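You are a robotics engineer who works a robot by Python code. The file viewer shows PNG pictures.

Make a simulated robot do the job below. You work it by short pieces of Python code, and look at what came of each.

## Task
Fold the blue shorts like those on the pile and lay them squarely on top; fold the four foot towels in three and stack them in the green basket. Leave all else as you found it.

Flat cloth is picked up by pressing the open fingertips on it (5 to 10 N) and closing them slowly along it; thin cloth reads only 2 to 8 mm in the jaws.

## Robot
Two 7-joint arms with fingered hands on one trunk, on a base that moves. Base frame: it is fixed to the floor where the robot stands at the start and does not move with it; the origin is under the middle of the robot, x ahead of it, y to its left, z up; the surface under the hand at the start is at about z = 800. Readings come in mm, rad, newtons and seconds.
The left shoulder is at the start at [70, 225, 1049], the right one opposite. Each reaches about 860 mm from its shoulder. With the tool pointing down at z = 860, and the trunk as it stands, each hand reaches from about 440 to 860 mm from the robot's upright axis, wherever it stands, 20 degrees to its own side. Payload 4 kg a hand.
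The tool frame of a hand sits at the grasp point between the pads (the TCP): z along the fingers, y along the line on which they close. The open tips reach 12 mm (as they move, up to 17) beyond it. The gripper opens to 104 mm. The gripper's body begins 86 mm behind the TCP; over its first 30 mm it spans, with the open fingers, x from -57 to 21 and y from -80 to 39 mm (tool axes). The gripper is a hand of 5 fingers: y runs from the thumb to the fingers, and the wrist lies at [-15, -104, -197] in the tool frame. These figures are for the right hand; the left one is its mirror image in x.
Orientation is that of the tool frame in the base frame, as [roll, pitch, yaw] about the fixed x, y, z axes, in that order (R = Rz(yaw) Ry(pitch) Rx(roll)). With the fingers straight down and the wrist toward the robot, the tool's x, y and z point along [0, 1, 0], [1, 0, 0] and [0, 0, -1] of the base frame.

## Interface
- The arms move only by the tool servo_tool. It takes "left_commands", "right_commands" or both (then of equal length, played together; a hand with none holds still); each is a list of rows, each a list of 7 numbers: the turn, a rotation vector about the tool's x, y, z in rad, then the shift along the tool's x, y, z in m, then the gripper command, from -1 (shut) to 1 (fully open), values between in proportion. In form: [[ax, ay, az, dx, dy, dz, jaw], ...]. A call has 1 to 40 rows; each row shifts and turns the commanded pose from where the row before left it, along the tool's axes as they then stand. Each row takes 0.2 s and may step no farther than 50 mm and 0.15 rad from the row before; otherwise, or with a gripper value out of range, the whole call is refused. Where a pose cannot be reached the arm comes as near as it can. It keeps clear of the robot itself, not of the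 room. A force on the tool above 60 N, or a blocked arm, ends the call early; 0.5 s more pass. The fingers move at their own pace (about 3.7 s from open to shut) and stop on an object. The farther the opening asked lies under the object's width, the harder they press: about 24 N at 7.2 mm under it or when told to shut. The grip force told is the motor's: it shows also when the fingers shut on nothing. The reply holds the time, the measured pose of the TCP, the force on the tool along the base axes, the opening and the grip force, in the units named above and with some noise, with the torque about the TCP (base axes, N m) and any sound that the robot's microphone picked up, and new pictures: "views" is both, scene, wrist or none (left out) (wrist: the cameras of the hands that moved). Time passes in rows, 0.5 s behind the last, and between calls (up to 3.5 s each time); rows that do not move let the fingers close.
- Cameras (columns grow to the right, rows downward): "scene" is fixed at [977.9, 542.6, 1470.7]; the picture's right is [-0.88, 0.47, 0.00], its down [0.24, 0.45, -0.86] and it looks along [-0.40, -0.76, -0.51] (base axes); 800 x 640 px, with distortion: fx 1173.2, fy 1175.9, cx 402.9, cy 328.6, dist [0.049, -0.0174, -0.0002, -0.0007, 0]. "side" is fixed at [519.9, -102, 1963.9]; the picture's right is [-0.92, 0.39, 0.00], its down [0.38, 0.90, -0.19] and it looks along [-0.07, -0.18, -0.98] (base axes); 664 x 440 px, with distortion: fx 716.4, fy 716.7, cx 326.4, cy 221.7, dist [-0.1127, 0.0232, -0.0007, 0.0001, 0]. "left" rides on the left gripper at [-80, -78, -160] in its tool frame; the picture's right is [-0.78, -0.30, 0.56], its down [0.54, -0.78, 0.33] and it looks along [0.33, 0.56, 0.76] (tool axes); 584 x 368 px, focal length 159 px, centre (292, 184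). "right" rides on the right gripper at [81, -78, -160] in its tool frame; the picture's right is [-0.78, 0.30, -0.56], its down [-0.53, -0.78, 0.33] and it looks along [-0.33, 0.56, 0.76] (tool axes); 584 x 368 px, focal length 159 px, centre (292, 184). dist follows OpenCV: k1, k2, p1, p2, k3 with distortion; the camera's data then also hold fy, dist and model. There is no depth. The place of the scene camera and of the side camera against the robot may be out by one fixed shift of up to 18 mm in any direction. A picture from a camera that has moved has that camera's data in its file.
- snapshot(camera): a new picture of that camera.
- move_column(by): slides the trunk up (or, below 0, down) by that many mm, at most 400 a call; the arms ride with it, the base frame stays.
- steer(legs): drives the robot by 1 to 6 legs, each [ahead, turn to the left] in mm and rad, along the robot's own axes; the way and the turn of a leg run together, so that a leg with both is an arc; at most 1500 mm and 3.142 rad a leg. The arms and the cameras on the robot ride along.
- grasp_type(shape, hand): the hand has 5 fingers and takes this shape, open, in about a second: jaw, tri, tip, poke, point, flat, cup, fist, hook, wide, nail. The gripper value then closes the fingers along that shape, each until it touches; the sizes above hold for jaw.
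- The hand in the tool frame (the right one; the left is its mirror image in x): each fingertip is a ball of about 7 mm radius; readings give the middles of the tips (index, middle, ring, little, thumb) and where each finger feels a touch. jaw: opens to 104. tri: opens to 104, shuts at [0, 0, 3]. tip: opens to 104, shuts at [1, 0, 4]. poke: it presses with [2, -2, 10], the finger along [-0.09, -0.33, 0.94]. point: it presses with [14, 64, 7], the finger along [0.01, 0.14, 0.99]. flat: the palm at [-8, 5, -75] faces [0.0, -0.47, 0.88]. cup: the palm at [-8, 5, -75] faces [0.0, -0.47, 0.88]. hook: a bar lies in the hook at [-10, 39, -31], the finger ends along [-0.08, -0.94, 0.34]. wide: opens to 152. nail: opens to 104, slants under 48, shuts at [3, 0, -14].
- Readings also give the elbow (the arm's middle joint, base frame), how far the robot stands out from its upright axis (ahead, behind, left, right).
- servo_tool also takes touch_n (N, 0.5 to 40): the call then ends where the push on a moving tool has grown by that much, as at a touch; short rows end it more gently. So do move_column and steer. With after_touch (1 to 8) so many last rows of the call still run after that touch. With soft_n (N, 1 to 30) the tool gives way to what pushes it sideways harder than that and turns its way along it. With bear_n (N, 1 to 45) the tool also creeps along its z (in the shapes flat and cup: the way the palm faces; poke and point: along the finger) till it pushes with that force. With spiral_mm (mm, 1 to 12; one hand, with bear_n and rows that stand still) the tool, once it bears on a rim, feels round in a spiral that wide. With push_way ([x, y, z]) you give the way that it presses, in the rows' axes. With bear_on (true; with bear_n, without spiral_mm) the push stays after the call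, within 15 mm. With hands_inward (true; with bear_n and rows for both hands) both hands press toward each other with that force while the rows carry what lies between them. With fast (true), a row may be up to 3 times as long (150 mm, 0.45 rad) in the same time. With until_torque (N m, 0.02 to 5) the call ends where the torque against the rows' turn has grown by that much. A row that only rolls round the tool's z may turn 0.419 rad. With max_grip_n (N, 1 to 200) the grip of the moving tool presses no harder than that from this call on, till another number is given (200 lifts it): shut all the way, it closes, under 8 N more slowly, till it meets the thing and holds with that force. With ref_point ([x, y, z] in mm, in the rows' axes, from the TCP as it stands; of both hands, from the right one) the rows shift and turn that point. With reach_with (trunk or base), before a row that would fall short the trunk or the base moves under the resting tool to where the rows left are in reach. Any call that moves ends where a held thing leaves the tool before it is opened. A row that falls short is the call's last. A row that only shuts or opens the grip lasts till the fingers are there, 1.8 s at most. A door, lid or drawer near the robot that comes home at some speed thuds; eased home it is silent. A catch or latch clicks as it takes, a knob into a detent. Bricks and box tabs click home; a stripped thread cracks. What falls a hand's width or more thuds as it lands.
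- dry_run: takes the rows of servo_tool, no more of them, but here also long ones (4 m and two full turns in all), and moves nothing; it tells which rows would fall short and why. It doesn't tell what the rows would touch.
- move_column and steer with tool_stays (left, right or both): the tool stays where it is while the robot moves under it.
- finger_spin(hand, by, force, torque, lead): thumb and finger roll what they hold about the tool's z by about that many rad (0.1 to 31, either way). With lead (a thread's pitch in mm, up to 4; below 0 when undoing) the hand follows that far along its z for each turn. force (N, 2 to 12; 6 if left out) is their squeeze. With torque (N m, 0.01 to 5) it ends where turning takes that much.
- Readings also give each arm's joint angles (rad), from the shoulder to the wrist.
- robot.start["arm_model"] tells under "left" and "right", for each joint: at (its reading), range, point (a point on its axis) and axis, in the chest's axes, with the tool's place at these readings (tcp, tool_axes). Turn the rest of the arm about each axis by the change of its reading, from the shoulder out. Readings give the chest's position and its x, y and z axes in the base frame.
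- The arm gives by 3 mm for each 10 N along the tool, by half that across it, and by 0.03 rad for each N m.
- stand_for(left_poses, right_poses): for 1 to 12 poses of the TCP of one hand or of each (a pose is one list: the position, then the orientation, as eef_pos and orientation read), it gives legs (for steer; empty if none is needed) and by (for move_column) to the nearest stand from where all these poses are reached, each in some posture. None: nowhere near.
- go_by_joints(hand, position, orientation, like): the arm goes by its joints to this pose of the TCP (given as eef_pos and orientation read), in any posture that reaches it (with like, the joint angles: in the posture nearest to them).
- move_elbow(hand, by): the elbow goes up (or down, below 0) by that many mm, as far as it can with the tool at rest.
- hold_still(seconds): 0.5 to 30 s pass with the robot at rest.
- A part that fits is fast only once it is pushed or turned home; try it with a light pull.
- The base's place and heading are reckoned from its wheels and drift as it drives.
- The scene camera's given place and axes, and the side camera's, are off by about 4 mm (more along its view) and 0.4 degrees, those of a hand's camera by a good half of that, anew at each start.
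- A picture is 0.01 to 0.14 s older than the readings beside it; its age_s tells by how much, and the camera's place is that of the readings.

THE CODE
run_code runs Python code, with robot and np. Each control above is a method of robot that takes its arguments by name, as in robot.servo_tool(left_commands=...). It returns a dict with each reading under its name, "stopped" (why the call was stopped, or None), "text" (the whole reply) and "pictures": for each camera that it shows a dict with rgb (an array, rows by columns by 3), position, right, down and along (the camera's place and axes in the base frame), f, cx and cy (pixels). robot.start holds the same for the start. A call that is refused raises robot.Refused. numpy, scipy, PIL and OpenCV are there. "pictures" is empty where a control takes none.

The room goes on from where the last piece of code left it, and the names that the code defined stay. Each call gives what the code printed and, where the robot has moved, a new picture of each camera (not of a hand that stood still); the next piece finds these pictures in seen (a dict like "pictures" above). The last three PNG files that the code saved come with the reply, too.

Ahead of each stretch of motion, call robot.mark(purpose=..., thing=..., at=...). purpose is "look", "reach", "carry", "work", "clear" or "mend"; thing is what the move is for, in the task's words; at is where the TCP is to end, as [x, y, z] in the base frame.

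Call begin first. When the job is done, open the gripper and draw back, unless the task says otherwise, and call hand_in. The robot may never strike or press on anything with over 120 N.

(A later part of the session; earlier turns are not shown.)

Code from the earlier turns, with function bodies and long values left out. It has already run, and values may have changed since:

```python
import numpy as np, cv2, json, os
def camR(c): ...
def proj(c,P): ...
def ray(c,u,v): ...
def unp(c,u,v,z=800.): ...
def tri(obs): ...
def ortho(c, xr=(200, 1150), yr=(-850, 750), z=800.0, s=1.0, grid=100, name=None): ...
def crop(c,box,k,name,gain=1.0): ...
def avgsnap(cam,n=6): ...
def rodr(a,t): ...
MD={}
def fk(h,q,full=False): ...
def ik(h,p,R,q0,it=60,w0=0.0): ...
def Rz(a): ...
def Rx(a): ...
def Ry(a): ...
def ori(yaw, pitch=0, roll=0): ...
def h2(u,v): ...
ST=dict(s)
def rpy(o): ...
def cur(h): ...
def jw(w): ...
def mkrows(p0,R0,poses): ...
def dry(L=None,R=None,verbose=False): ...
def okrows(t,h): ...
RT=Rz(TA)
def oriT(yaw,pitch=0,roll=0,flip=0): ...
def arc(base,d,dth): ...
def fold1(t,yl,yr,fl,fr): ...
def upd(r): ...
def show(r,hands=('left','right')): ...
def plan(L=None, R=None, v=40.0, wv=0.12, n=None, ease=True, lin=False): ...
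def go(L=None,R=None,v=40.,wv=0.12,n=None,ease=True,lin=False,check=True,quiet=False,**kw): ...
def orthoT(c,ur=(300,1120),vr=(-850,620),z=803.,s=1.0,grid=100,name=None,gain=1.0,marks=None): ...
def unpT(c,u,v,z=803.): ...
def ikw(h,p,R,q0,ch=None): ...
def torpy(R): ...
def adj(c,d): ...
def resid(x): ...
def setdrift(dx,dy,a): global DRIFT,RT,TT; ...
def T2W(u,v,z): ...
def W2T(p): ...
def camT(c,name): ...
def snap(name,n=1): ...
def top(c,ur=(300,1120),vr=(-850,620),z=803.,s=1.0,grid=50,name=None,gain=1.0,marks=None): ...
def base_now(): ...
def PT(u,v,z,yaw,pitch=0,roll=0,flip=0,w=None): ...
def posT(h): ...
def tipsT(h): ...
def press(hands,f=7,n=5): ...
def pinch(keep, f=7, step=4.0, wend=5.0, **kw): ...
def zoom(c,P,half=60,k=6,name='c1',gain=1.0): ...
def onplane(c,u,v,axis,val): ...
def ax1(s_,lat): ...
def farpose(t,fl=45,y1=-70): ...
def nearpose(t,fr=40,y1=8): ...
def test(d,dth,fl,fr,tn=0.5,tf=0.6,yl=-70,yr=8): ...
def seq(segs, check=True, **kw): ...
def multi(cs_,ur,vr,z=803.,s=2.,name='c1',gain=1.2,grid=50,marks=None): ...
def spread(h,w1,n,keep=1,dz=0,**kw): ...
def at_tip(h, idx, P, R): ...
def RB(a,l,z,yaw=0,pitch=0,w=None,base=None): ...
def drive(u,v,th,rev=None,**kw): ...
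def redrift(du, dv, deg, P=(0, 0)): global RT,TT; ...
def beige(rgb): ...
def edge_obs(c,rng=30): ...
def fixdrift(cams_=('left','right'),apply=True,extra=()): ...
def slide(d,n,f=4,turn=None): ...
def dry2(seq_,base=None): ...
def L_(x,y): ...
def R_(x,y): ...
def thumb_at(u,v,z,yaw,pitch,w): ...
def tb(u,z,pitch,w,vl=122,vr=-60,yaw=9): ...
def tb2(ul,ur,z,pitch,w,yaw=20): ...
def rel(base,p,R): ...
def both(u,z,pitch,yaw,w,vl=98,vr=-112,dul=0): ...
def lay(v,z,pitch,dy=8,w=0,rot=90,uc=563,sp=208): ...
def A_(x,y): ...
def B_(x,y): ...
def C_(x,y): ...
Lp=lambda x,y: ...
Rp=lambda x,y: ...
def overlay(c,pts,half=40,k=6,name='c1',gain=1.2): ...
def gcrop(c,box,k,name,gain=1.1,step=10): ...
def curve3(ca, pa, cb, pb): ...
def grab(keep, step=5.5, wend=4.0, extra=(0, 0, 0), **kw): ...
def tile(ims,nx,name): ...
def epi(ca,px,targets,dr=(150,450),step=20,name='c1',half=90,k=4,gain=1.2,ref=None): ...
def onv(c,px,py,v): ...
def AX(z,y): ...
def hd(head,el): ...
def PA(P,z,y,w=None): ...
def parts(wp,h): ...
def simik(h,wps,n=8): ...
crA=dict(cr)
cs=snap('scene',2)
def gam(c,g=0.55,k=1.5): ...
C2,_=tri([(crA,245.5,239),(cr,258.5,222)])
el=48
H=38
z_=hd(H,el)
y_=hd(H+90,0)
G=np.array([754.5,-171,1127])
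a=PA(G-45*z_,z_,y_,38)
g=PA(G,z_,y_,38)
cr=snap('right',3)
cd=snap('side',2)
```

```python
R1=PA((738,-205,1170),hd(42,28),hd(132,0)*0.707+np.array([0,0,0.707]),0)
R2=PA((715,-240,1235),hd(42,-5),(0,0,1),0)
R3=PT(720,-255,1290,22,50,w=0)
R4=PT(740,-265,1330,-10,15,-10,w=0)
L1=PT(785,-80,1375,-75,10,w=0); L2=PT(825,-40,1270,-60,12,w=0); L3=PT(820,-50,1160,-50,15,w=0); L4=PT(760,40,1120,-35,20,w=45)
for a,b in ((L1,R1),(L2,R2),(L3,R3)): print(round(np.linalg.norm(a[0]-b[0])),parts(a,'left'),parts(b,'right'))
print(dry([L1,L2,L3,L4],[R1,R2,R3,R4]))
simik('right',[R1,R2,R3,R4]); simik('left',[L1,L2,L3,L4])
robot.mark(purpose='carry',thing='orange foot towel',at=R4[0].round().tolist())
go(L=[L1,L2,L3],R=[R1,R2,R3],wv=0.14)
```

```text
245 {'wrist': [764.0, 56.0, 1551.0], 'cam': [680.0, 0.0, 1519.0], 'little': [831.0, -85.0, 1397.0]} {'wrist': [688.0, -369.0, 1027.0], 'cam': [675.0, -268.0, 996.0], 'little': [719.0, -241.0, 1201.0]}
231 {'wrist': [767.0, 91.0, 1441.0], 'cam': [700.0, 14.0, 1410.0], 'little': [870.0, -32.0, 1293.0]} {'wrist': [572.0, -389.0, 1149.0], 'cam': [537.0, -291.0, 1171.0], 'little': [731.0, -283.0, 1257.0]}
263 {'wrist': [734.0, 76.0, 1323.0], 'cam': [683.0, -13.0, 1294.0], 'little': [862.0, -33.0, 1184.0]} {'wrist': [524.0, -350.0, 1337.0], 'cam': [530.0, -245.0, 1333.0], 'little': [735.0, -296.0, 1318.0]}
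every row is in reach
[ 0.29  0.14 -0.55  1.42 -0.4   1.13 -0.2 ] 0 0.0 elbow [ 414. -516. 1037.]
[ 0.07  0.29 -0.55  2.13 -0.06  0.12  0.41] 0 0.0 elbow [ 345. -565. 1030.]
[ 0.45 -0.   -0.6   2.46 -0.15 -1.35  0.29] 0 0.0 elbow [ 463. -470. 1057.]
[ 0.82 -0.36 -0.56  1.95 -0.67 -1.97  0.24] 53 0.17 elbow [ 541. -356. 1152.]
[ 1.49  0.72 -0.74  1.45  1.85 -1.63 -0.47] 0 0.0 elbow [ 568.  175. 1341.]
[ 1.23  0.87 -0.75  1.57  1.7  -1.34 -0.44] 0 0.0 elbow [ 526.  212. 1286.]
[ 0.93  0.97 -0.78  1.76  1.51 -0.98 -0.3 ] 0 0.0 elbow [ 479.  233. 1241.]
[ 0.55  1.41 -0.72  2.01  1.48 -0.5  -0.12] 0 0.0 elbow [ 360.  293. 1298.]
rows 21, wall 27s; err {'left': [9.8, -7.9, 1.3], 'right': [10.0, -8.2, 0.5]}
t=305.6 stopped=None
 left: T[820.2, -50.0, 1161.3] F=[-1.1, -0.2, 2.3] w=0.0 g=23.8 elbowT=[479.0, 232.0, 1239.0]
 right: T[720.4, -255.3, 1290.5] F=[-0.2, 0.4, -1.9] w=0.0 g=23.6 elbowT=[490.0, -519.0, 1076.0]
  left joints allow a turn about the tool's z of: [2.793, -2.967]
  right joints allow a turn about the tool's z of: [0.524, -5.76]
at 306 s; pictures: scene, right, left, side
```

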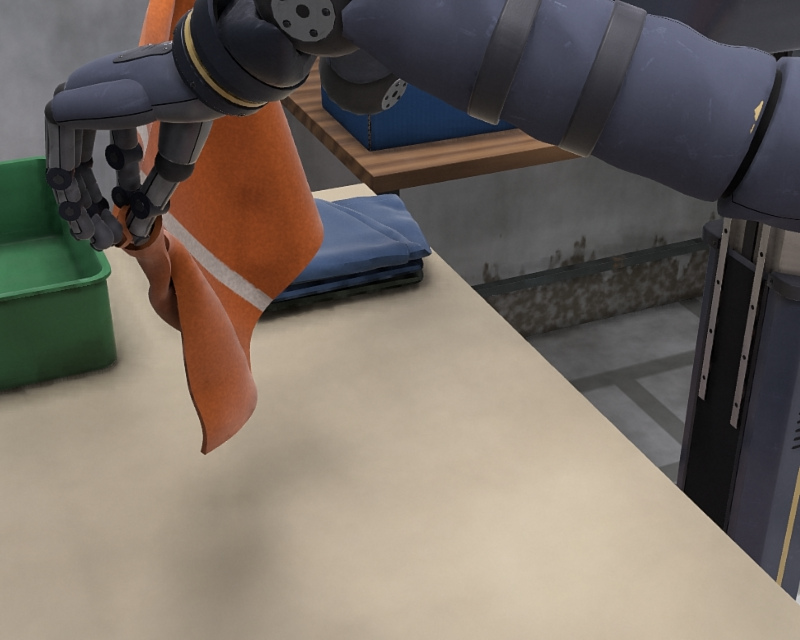

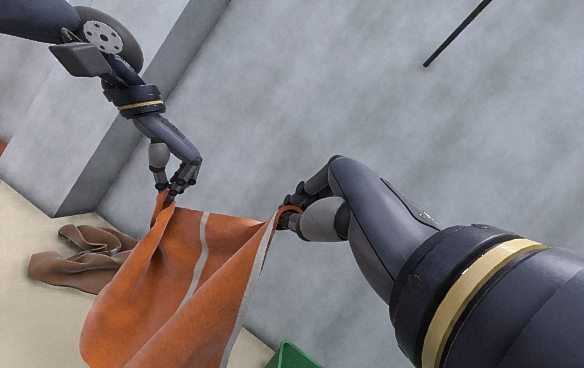

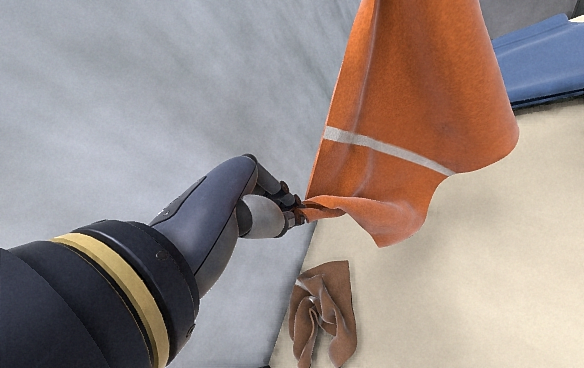

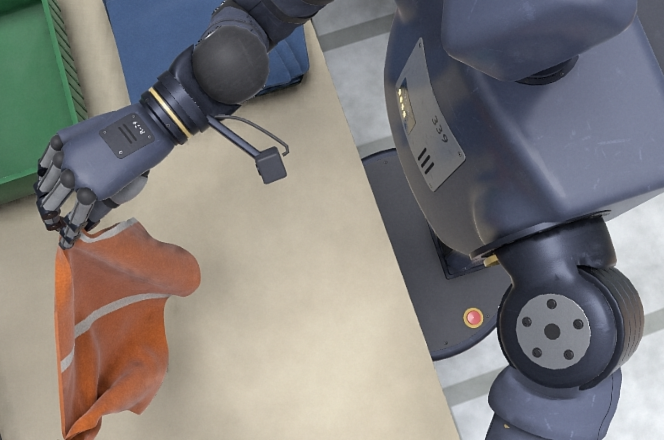

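```python
R3b=PT(738,-258,1283,12,38,-3,w=0); R4=PT(765,-262,1275,-10,15,-10,w=0)
L3b=PT(818,-42,1160,-50,15,w=22); L4=PA((745,-55,1085),hd(-60,-45),hd(15,0),45); L5=PA((660,-120,1030),hd(-50,-15),hd(40,0),45)
print(parts(L5,'left'))
robot.mark(purpose='reach',thing='orange foot towel',at=T2W(735,-220,1010).round().tolist())
go(L=[L3b,L4,L5],R=[R3b,PT(755,-260,1278,-2,24,-7,w=0),R4],wv=0.1)
print(ST['right_joint angles'],ST['left_joint angles'])
```

```text
{'wrist': [456.0, -38.0, 1066.0], 'cam': [514.0, -68.0, 1150.0], 'little': [656.0, -85.0, 993.0]}
rows 25, wall 28s; err {'left': [9.4, -7.4, 0.1], 'right': [-1.9, -5.4, 3.0]}
t=311.4 stopped=None
 left: T[659.8, -119.5, 1030.1] F=[-0.6, 2.1, 2.2] w=44.8 g=0.1 elbowT=[159.0, 56.0, 1066.0]
 right: T[753.5, -259.5, 1278.0] F=[-0.3, -1.3, -1.1] w=0.0 g=24.2 elbowT=[542.0, -385.0, 1138.0]
  left joints allow a turn about the tool's z of: [5.236, -2.269]
  right joints allow a turn about the tool's z of: [0.0, -4.363]
[0.794, -0.262, -0.679, 2.065, -0.518, -2.009, 0.353] [-0.557, 0.272, -0.18, 2.239, -0.23, -0.298, 1.782]
at 312 s; pictures: scene, right, left, side
```

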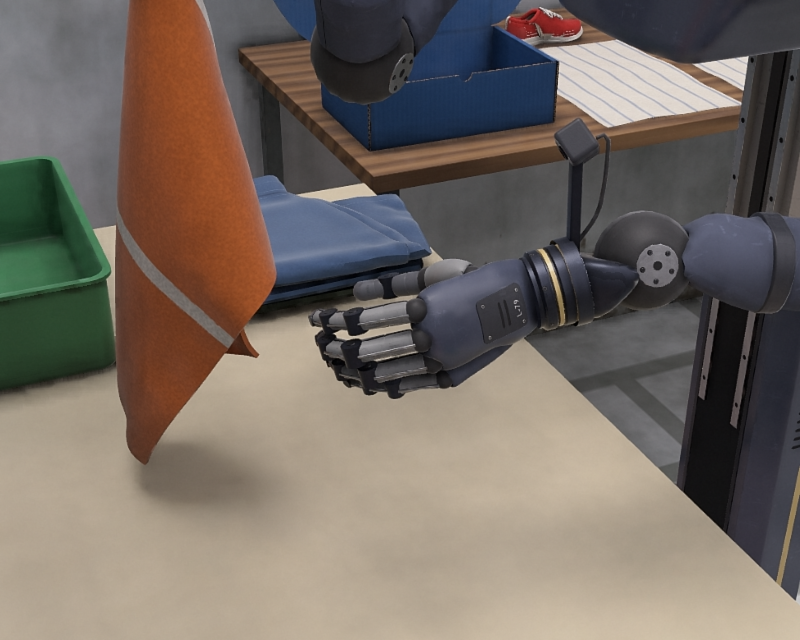

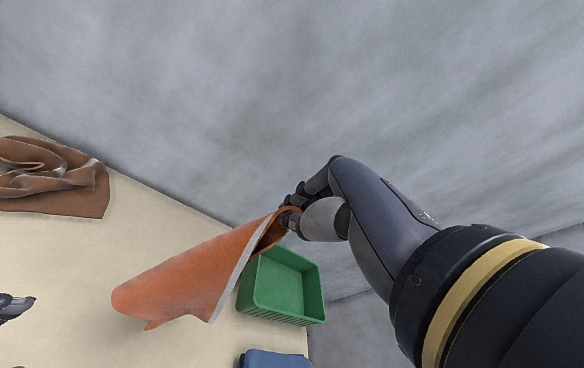

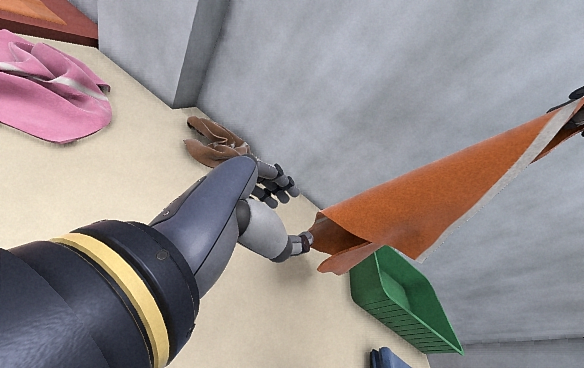

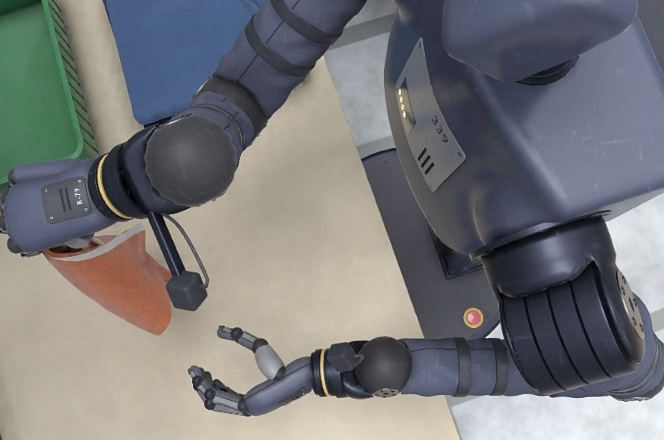

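```python
cr=snap('right',2); cl=snap('left',2); cd=snap('side',1); cs=snap('scene',1)
gcrop(cr,(100,190,310,345),6,'c1'); gcrop(cl,(300,140,520,290),6,'c2',1.3); gcrop(cd,(30,200,210,345),6,'c3')
R=RT.T@cur('right')[1]; print(R.round(2))
```

```text
[[ 0.07  0.91  0.41]
 [ 0.99 -0.02 -0.13]
 [-0.11  0.42 -0.9 ]]
at 316 s; pictures: c1.png, c2.png, c3.png
```

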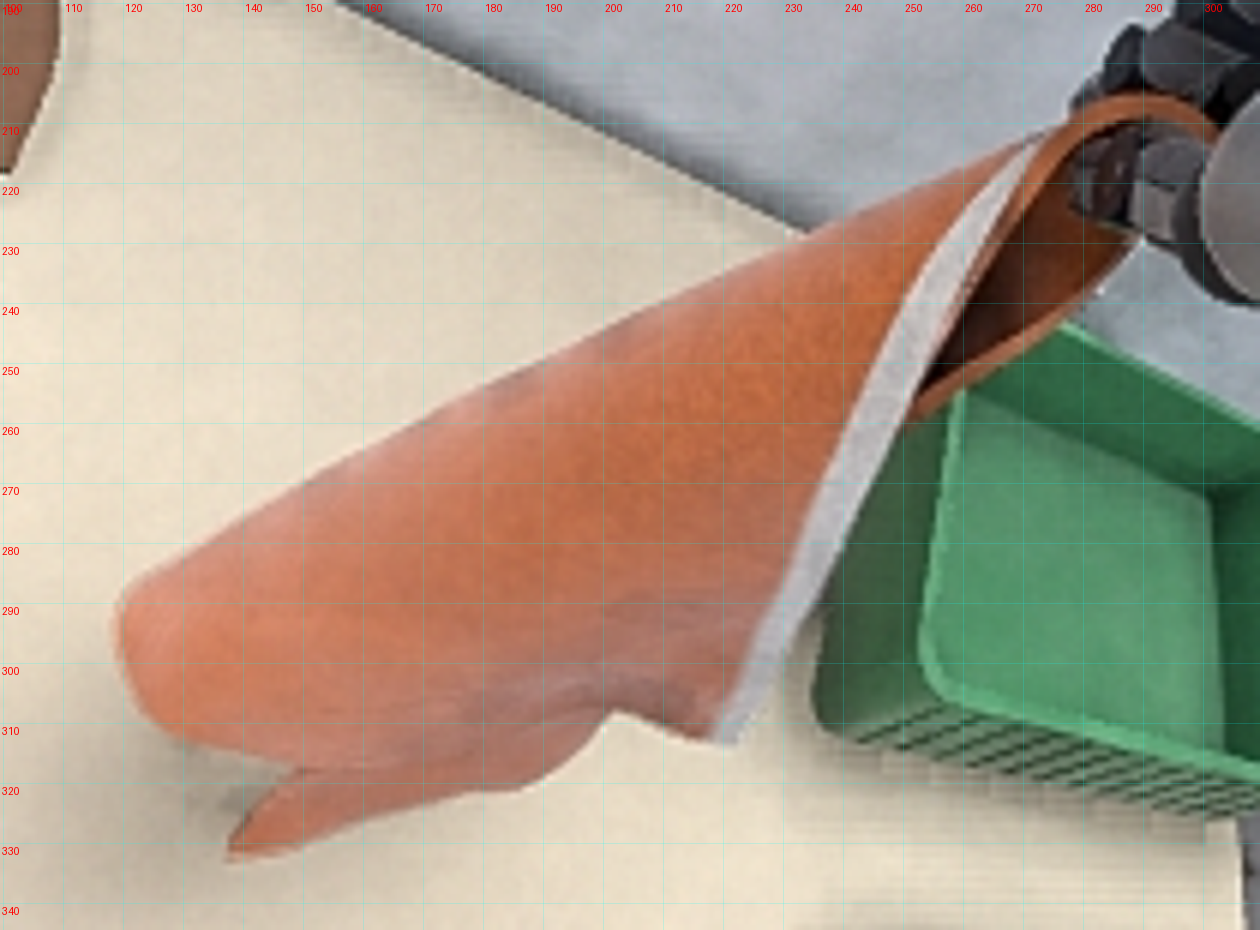

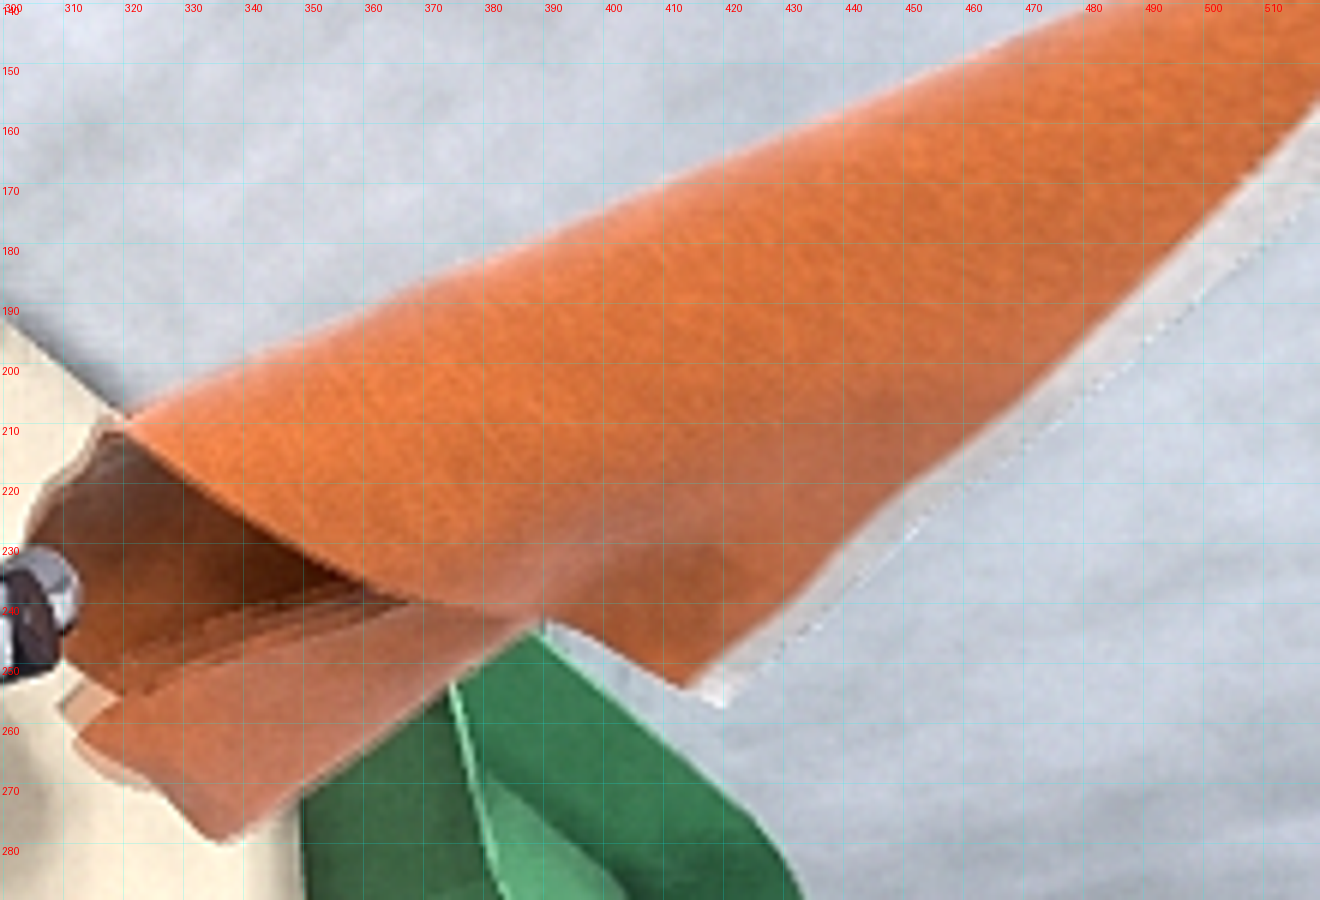

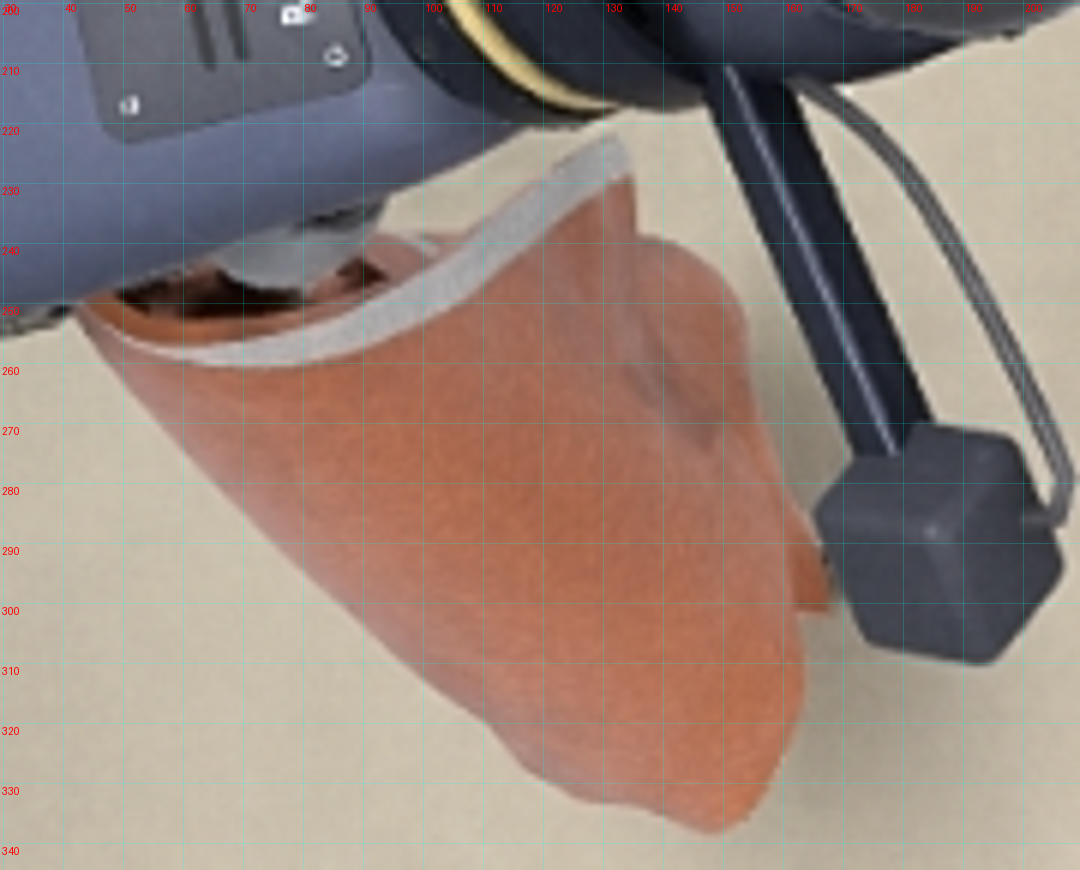

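```python
print(tri([(cr,222,313.5),(cl,420,257.5),(cd,132,222)]))
print(tri([(cr,202,307.5),(cl,391,243),(cd,135,239)]))
for tgt in (PT(750,-290,1260,-75,5,0,w=0),PT(750,-290,1260,-60,0,0,w=0),PT(780,-330,1260,-90,0,0,w=0)):
    print(dry(None,[tgt])[:420])
def iksearch(h,wp,N=60,seed=0):
    b=np.array(ST['chest position']); Rb=np.array(ST['chest axes']).T; rg=np.random.default_rng(seed); m=MD[h]['rng']; out=[]
    for i in range(N):
        q,e1,e2=ik(h,Rb.T@(wp[0]-b),Rb.T@wp[1],rg.uniform(m[:,0],m[:,1])*0.6+0.4*np.array([1.2,0.6,-1,1.6,0.5,-1,0.5]),it=80)
        if e1<2 and e2<0.02:
            out.append((np.min(np.minimum(q-m[:,0],m[:,1]-q)),q,W2T(Rb@fk(h,q,True)[2][3]+b)))
    out.sort(key=lambda x:x[2][2]); return out
for mg,q,e in iksearch('right',PT(750,-290,1260,-75,5,0,w=0))[::3]: print(round(mg,2),q.round(2),e.round())
```

```text
(array([ 700.94234829, -306.89880146, 1079.61288839]), [array([-2. , -1.3]), array([0.8, 0.2]), array([ 0.1, -2.5])])
(array([ 710.24985962, -282.6447692 , 1059.6966859 ]), [array([-0.1, -2.7]), array([3.5, 4.8]), array([-0.8,  3.3])])
right hand would fall short: row 1 (row 1: the arm would meet the robot's body; short by 36.0 mm and 1.292 rad; another posture of the arm reaches the last pose; with reach_with the robot looks for a place from which the rows are in reach)
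right hand would fall short: row 1 (row 1: the arm would meet the robot's body; short by 36.0 mm and 1.1 rad; another posture of the arm reaches the last pose; with reach_with the robot looks for a place from which the rows are in reach)
right hand would fall short: row 1 (row 1: the arm would meet the robot's body; short by 77.0 mm and 1.571 rad; another posture of the arm reaches the last pose; with reach_with the robot looks for a place from which the rows are in reach)
0.04 [ 2.09 -0.   -1.91  1.43 -1.4   1.97 -0.61] [ 596. -462. 1505.]
0.04 [ 2.09 -0.   -1.91  1.43  1.75 -1.97  2.54] [ 596. -462. 1505.]
0.04 [ 2.09 -0.   -1.91  1.43  1.75 -1.97  2.54] [ 596. -462. 1505.]
0.04 [ 2.09 -0.   -1.91  1.43  1.75 -1.97  2.54] [ 596. -462. 1505.]
0.05 [ 2.1  -0.01 -1.93  1.43  1.76 -1.95  2.53] [ 594. -461. 1509.]
0.09 [ 2.14 -0.02 -1.98  1.43  1.8  -1.91  2.52] [ 588. -456. 1518.]
0.26 [ 2.28 -0.1  -2.17  1.43  1.98 -1.75  2.47] [ 561. -432. 1552.]
at 320 s; pictures: scene, side
```

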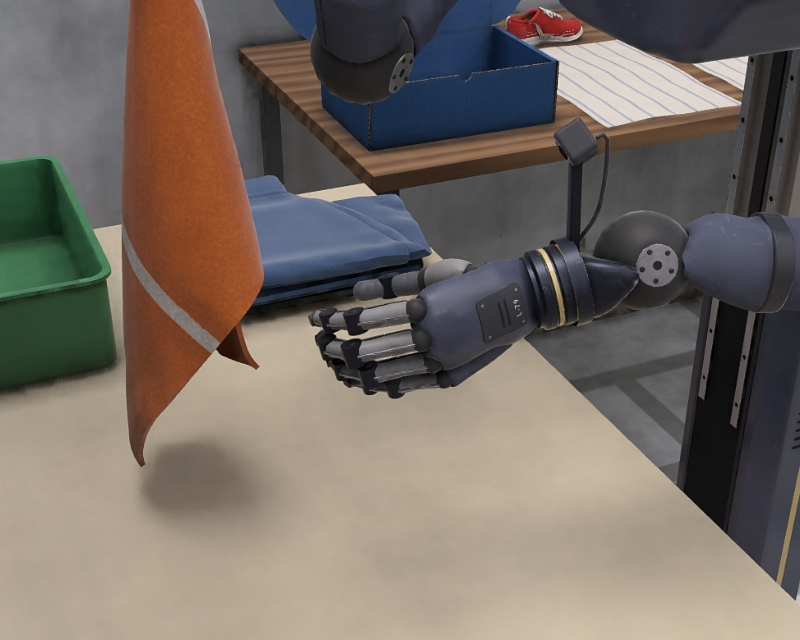

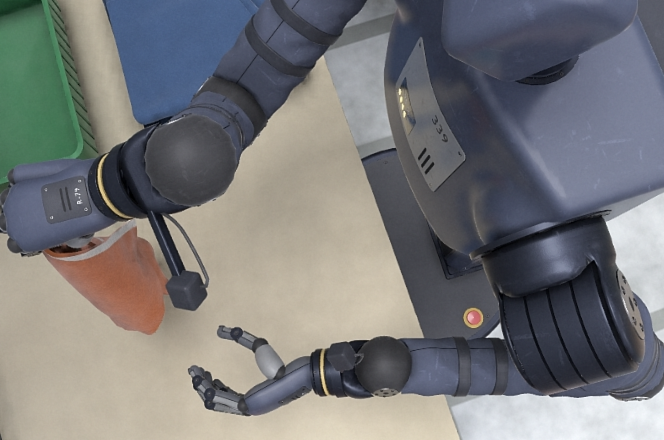

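```python
for tgt in ((780,-230,1240,-45,12),(800,-260,1240,-45,20),(800,-260,1240,-55,20)):
    print(tgt)
    seen_=set()
    for mg,q,e in iksearch('right',PT(*tgt,0,w=0),N=50):
        k=int(e[2]//50)
        if k in seen_ or q[5]>0: continue
        seen_.add(k); print('  ',round(mg,2),q.round(2),e.round())
for head,el,P in ((27,25,(735,-225,1040)),(27,0,(735,-225,1040)),(17,25,(755,-250,1040))):
    wp=PA(P,hd(head,el),hd(head+90,0),40); pre=PA(np.array(P)-70*hd(head,el),hd(head,el),hd(head+90,0),40)
    print(head,el,parts(pre,'left'),dry([pre,wp])[:300])
```

```text
(780, -230, 1240, -45, 12)
   0.04 [ 1.89 -0.06 -1.73  1.47  1.22 -1.97  2.16] [ 619. -444. 1447.]
   0.05 [ 1.9  -0.06 -1.74  1.47  1.23 -1.95  2.17] [ 618. -444. 1450.]
   0.24 [ 2.19 -0.16 -2.08  1.47  1.6  -1.63  2.22] [ 574. -412. 1528.]
(800, -260, 1240, -45, 20)
   0.04 [ 1.91 -0.03 -1.82  1.52  1.14 -1.96  2.17] [ 618. -453. 1453.]
(800, -260, 1240, -55, 20)
code5:32: RuntimeWarning: divide by zero encountered in scalar divide
  dq*=min(1,0.3/np.abs(dq).max()); q=np.clip(q+dq,lo,hi)
   0.04 [ 1.97 -0.13 -1.92  1.37  1.32 -1.97  2.26] [ 608. -422. 1468.]
   0.19 [ 2.1  -0.19 -2.09  1.37  1.51 -1.81  2.28] [ 588. -403. 1502.]
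27 25 {'wrist': [572.0, -425.0, 914.0], 'cam': [554.0, -405.0, 1016.0], 'little': [670.0, -236.0, 963.0]} left hand would fall short: row 1, 2 (row 1: joint 7 at its end (1 is at the shoulder); short by 102.0 mm and 1.1 rad; no clear posture reaches the last pose from here; with reach_with the robot looks for a place from which the rows are in reach)
27 0 {'wrist': [544.0, -439.0, 1025.0], 'cam': [565.0, -399.0, 1121.0], 'little': [647.0, -248.0, 997.0]} left hand would fall short: row 1, 2 (row 1: joint 6, 7 at its end (1 is at the shoulder); short by 29.0 mm and 0.279 rad; no clear posture reaches the last pose from here; with reach_with the robot looks for a place from which the rows are in reach)
17 25 {'wrist': [560.0, -418.0, 914.0], 'cam': [546.0, -396.0, 1016.0], 'little': [689.0, -249.0, 963.0]} left hand would fall short: row 1, 2 (row 1: joint 7 at its end (1 is at the shoulder); short by 116.0 mm and 0.995 rad; no clear posture reaches the last pose from here; with reach_with the robot looks for a place from which the rows are in reach)
at 320 s; pictures: scene, side
```

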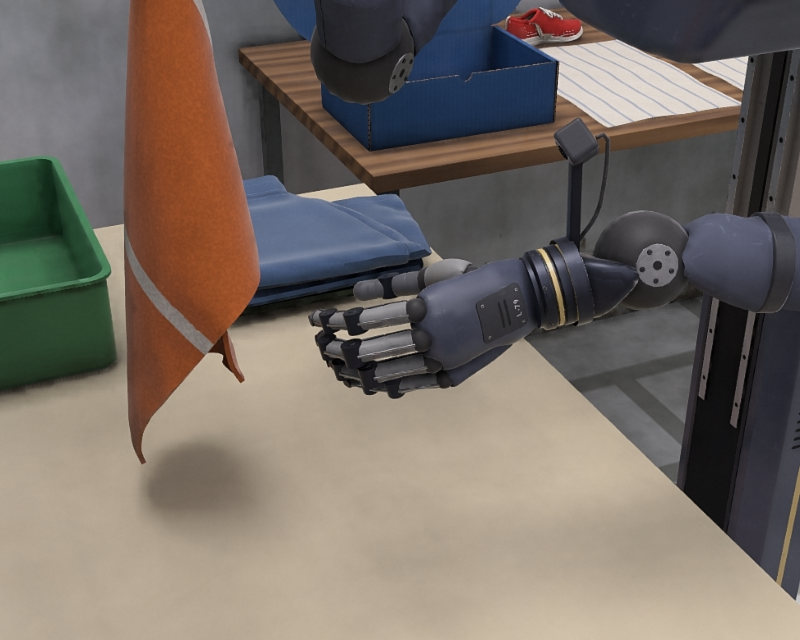

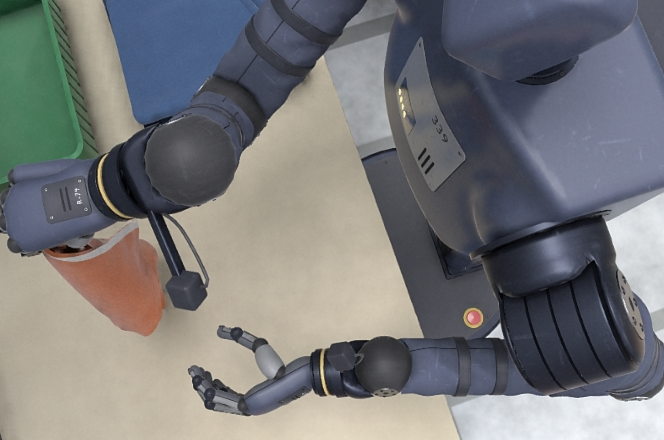

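```python
for tgt in ((790,-290,1280,40,8,-45),(790,-290,1280,25,10,-45),(790,-290,1280,55,5,-50)):
    wp=PT(*tgt,w=0); print(tgt,parts(wp,'right'),dry(None,[wp])[:300]); simik('right',[wp])
```

```text
(790, -290, 1280, 40, 8, -45) {'wrist': [612.0, -271.0, 1414.0], 'cam': [615.0, -214.0, 1324.0], 'little': [811.0, -294.0, 1326.0]} every row is in reach
[ 0.9  -0.1  -0.67  2.01 -0.19 -1.92 -0.34] 0 0.0 elbow [ 571. -439. 1156.]
(790, -290, 1280, 25, 10, -45) {'wrist': [619.0, -228.0, 1410.0], 'cam': [640.0, -172.0, 1321.0], 'little': [808.0, -300.0, 1327.0]} every row is in reach
[ 0.88 -0.22 -0.7   1.89 -0.51 -1.97 -0.27] 0 0.0 elbow [ 563. -398. 1156.]
(790, -290, 1280, 55, 5, -50) {'wrist': [608.0, -304.0, 1409.0], 'cam': [600.0, -256.0, 1314.0], 'little': [810.0, -284.0, 1327.0]} every row is in reach
[ 0.9   0.03 -0.66  2.1   0.05 -1.82 -0.46] 0 0.0 elbow [ 573. -478. 1154.]
at 320 s; pictures: scene, side
```

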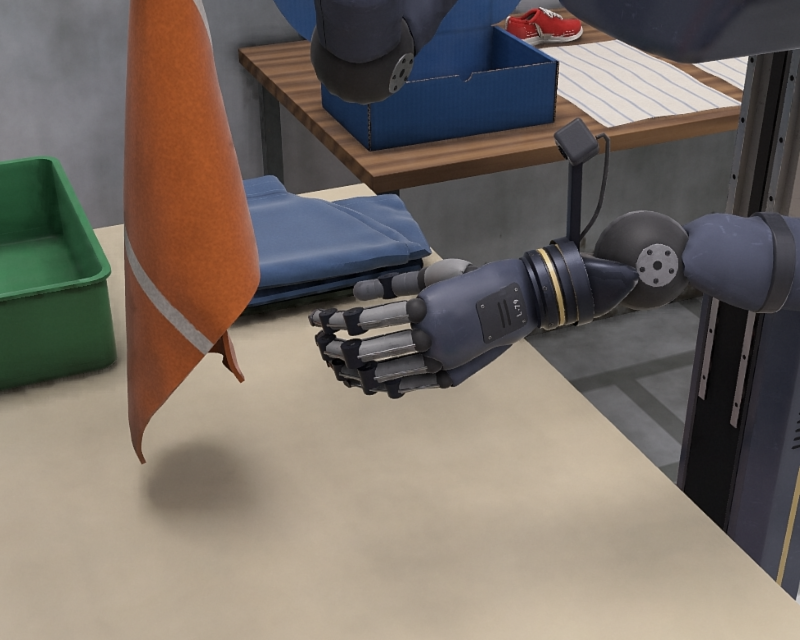

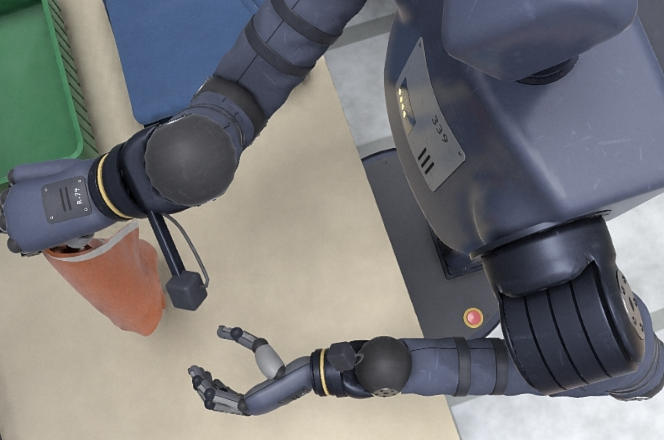

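```python
go(R=[PT(785,-280,1262,28,13,-40,w=0),PT(795,-285,1240,38,10,-53,w=0),PT(795,-285,1212,38,10,-53,w=0)],wv=0.09,v=20)
cr=snap('right',1); cl=snap('left',1); cd=snap('side',1); cs=snap('scene',1)
```

```text
rows 14, wall 16s; err {'right': [9.6, -7.7, -0.2]}
t=323.9 stopped=None
 right: T[794.9, -284.8, 1211.8] F=[-2.4, -0.1, -1.9] w=0.0 g=24.4 elbowT=[577.0, -509.0, 1160.0]
  right joints allow a turn about the tool's z of: [1.396, -2.967]
at 324 s; pictures: scene, right, side
```

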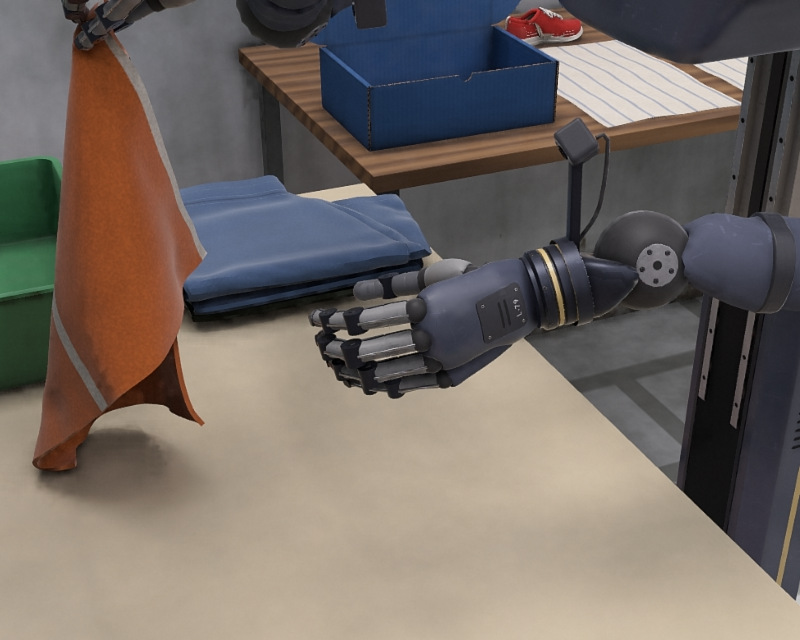

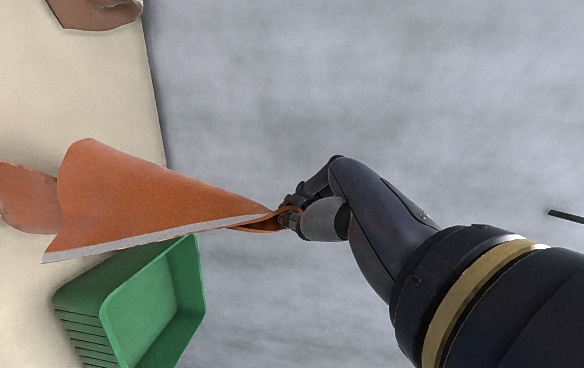

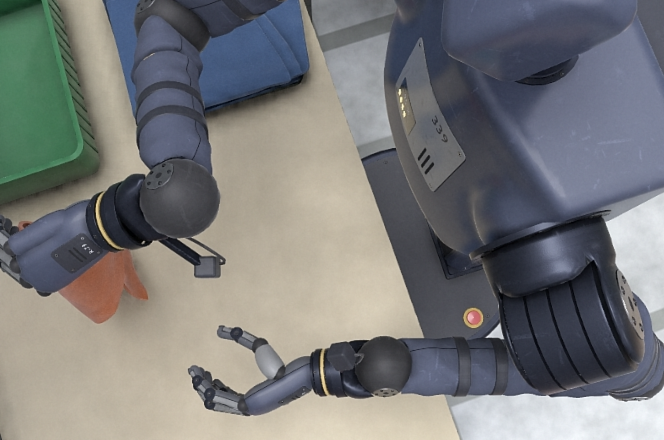

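```python
cr=snap('right',2); cl=snap('left',2); cs=snap('scene',1)
gcrop(cr,(0,120,200,290),6,'c1'); gcrop(cl,(290,130,480,290),6,'c2',1.3); gcrop(cs,(110,150,230,400),4.5,'c3',1.2)
```

```text
at 329 s; pictures: c1.png, c2.png, c3.png
```

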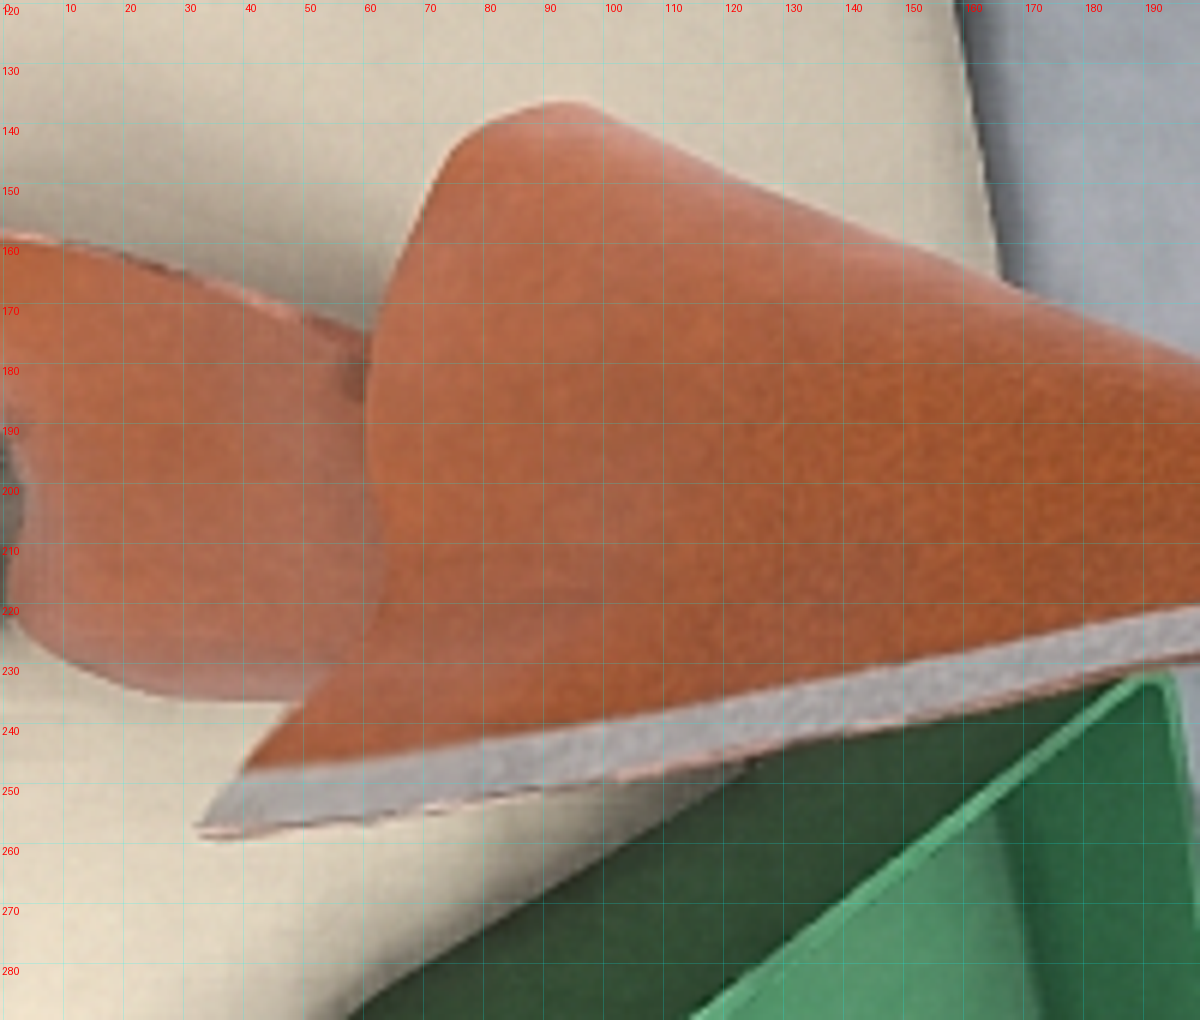

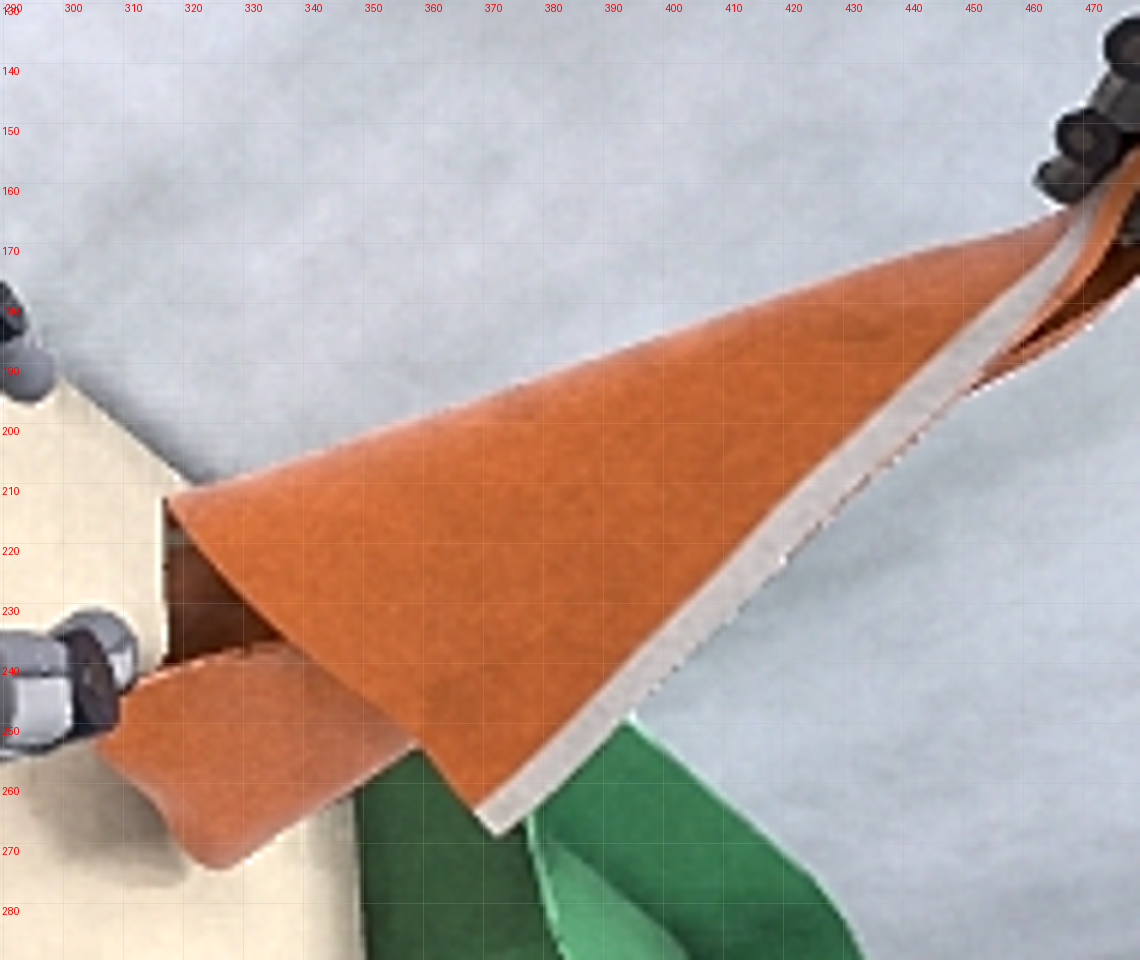

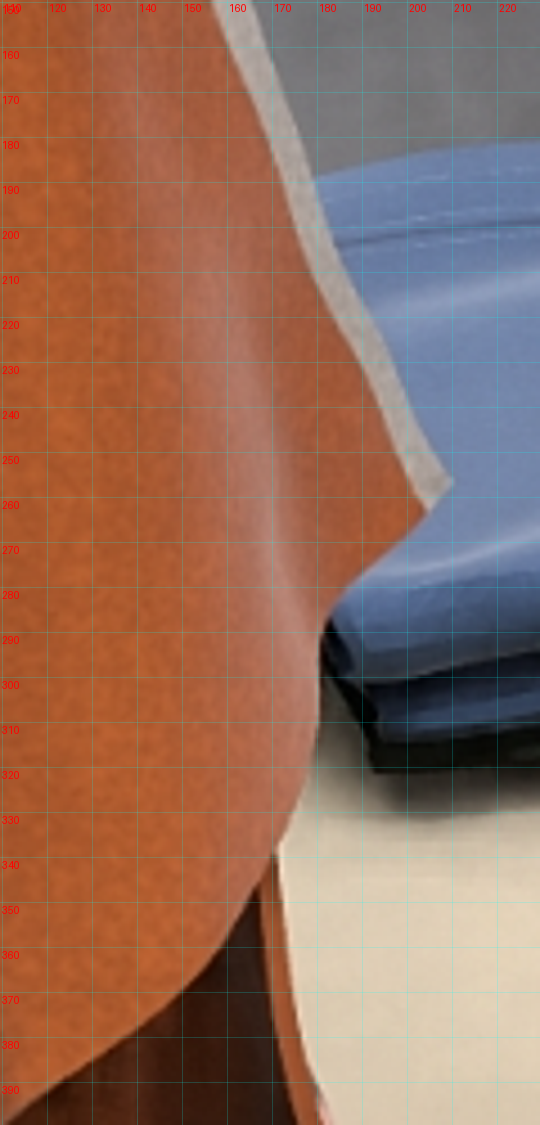

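```python
print(tri([(cr,32,258),(cl,372.3,268.5)]),tri([(cr,32,258),(cl,372.3,268.5),(cs,210,256.5)]))
pb=[(32,258),(40,247),(50,237),(58,229),(63,217),(62,200),(60.5,185),(65,165),(74,145)]
print(curve3(cl,[(368.5,264.5),(360,254),(350,246),(340,238),(330,229)],cr,pb))
print(curve3(cs,[(204.5,263),(195,271),(185,280),(180.5,293),(179,320)],cr,pb))
print(curve3(cl,[(385,257),(400,242),(420,223)],cr,[(32,258),(60,257),(100,250),(150,240),(200,229)]))
```

```text
(array([ 714.8499639 , -314.28320055,  998.13271592]), [array([ 1.9, -2.1]), array([0.6, 1. ])]) (array([ 715.68768927, -315.08894299,  995.39313957]), [array([ 1.3, -2.4]), array([-0.5,  1.3]), array([-1.2, -2.5])])
[[ 722.4 -308.9  994.8    0.2   26. ]
 [ 740.2 -297.5  988.     0.2   71. ]
 [ 749.9 -279.3  980.4    0.1  105. ]
 [ 758.2 -258.6  973.8    0.2  139. ]
 [ 772.5 -238.4  964.8    0.   174. ]]
[[ 733.2 -256.9 1017.4    0.   124. ]
 [ 730.  -312.3  982.8    0.    34. ]
 [ 740.6 -307.4  978.4    0.    58. ]
 [ 743.3 -319.9  959.7    0.    43. ]
 [ 762.3 -241.7  977.6    0.2  165. ]]
[[ 738.6 -325.  1020.1    0.    73. ]
 [ 748.9 -317.5 1057.3    0.1  122. ]
 [ 755.9 -305.1 1102.4    0.1  173. ]]
at 329 s; pictures: none, as the robot has not moved
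```

```python
def Lg(P,head,el,w=40,back=0): return PA(np.array(P)-back*hd(head,el),hd(head,el),hd(head+90,0),w)
for sh,dy in (((0,0),0),((60,60),-10),((80,80),-12),((90,40),-15)):
    Rw=PT(795+sh[0],-285+sh[1],1215,38+dy,10,-53,w=0)
    off=Rz(np.radians(dy))@np.array([738-795,-304+285,1007-1212]); P=W2T(Rw[0])+off
    for head in (0,10,20):
        t=dry([Lg(P,head,-10,back=70),Lg(P,head,-10)],[Rw,Rw])
        print(sh,dy,head,'mismatch',30+dy-head,t[:150])
```

```text
(0, 0) 0 0 mismatch 30 left hand would fall short: row 1, 2 (row 1: the arm would meet the robot's body; short by 23.0 mm and 0.105 rad; the last pose is in reach with the t
(0, 0) 0 10 mismatch 20 left hand would fall short: row 1, 2 (row 1: the arm would meet the robot's body; short by 47.0 mm and 0.262 rad; no clear posture reaches the last po
(0, 0) 0 20 mismatch 10 left hand would fall short: row 1, 2 (row 1: the arm would meet the robot's body; short by 67.0 mm and 0.401 rad; no clear posture reaches the last po
(60, 60) -10 0 mismatch 20 every row is in reach
(60, 60) -10 10 mismatch 10 left hand would fall short: row 1, 2 (row 1: the arm would meet the robot's body; short by 18.0 mm and 0.14 rad; the last pose is in reach with the tr
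(60, 60) -10 20 mismatch 0 left hand would fall short: row 1, 2 (row 1: the arm would meet the robot's body; short by 38.0 mm and 0.297 rad; no clear posture reaches the last po
(80, 80) -12 0 mismatch 18 every row is in reach
(80, 80) -12 10 mismatch 8 left hand would fall short: row 1, 2 (row 1: the arm would meet the robot's body; short by 8.0 mm and 0.07 rad; another posture of the arm reaches the
(80, 80) -12 20 mismatch -2 left hand would fall short: row 1, 2 (row 1: the arm would meet the robot's body; short by 29.0 mm and 0.244 rad; the last pose is in reach with the t
(90, 40) -15 0 mismatch 15 left hand would fall short: row 1, 2 (row 1: the arm would meet the robot's body; short by 6.0 mm and 0.035 rad; the last pose is in reach with the tr
(90, 40) -15 10 mismatch 5 left hand would fall short: row 1, 2 (row 1: the arm would meet the robot's body; short by 28.0 mm and 0.175 rad; the last pose is in reach with the t
(90, 40) -15 20 mismatch -5 left hand would fall short: row 1, 2 (row 1: the arm would meet the robot's body; short by 47.0 mm and 0.314 rad; no clear posture reaches the last po
at 329 s; pictures: scene, side
```

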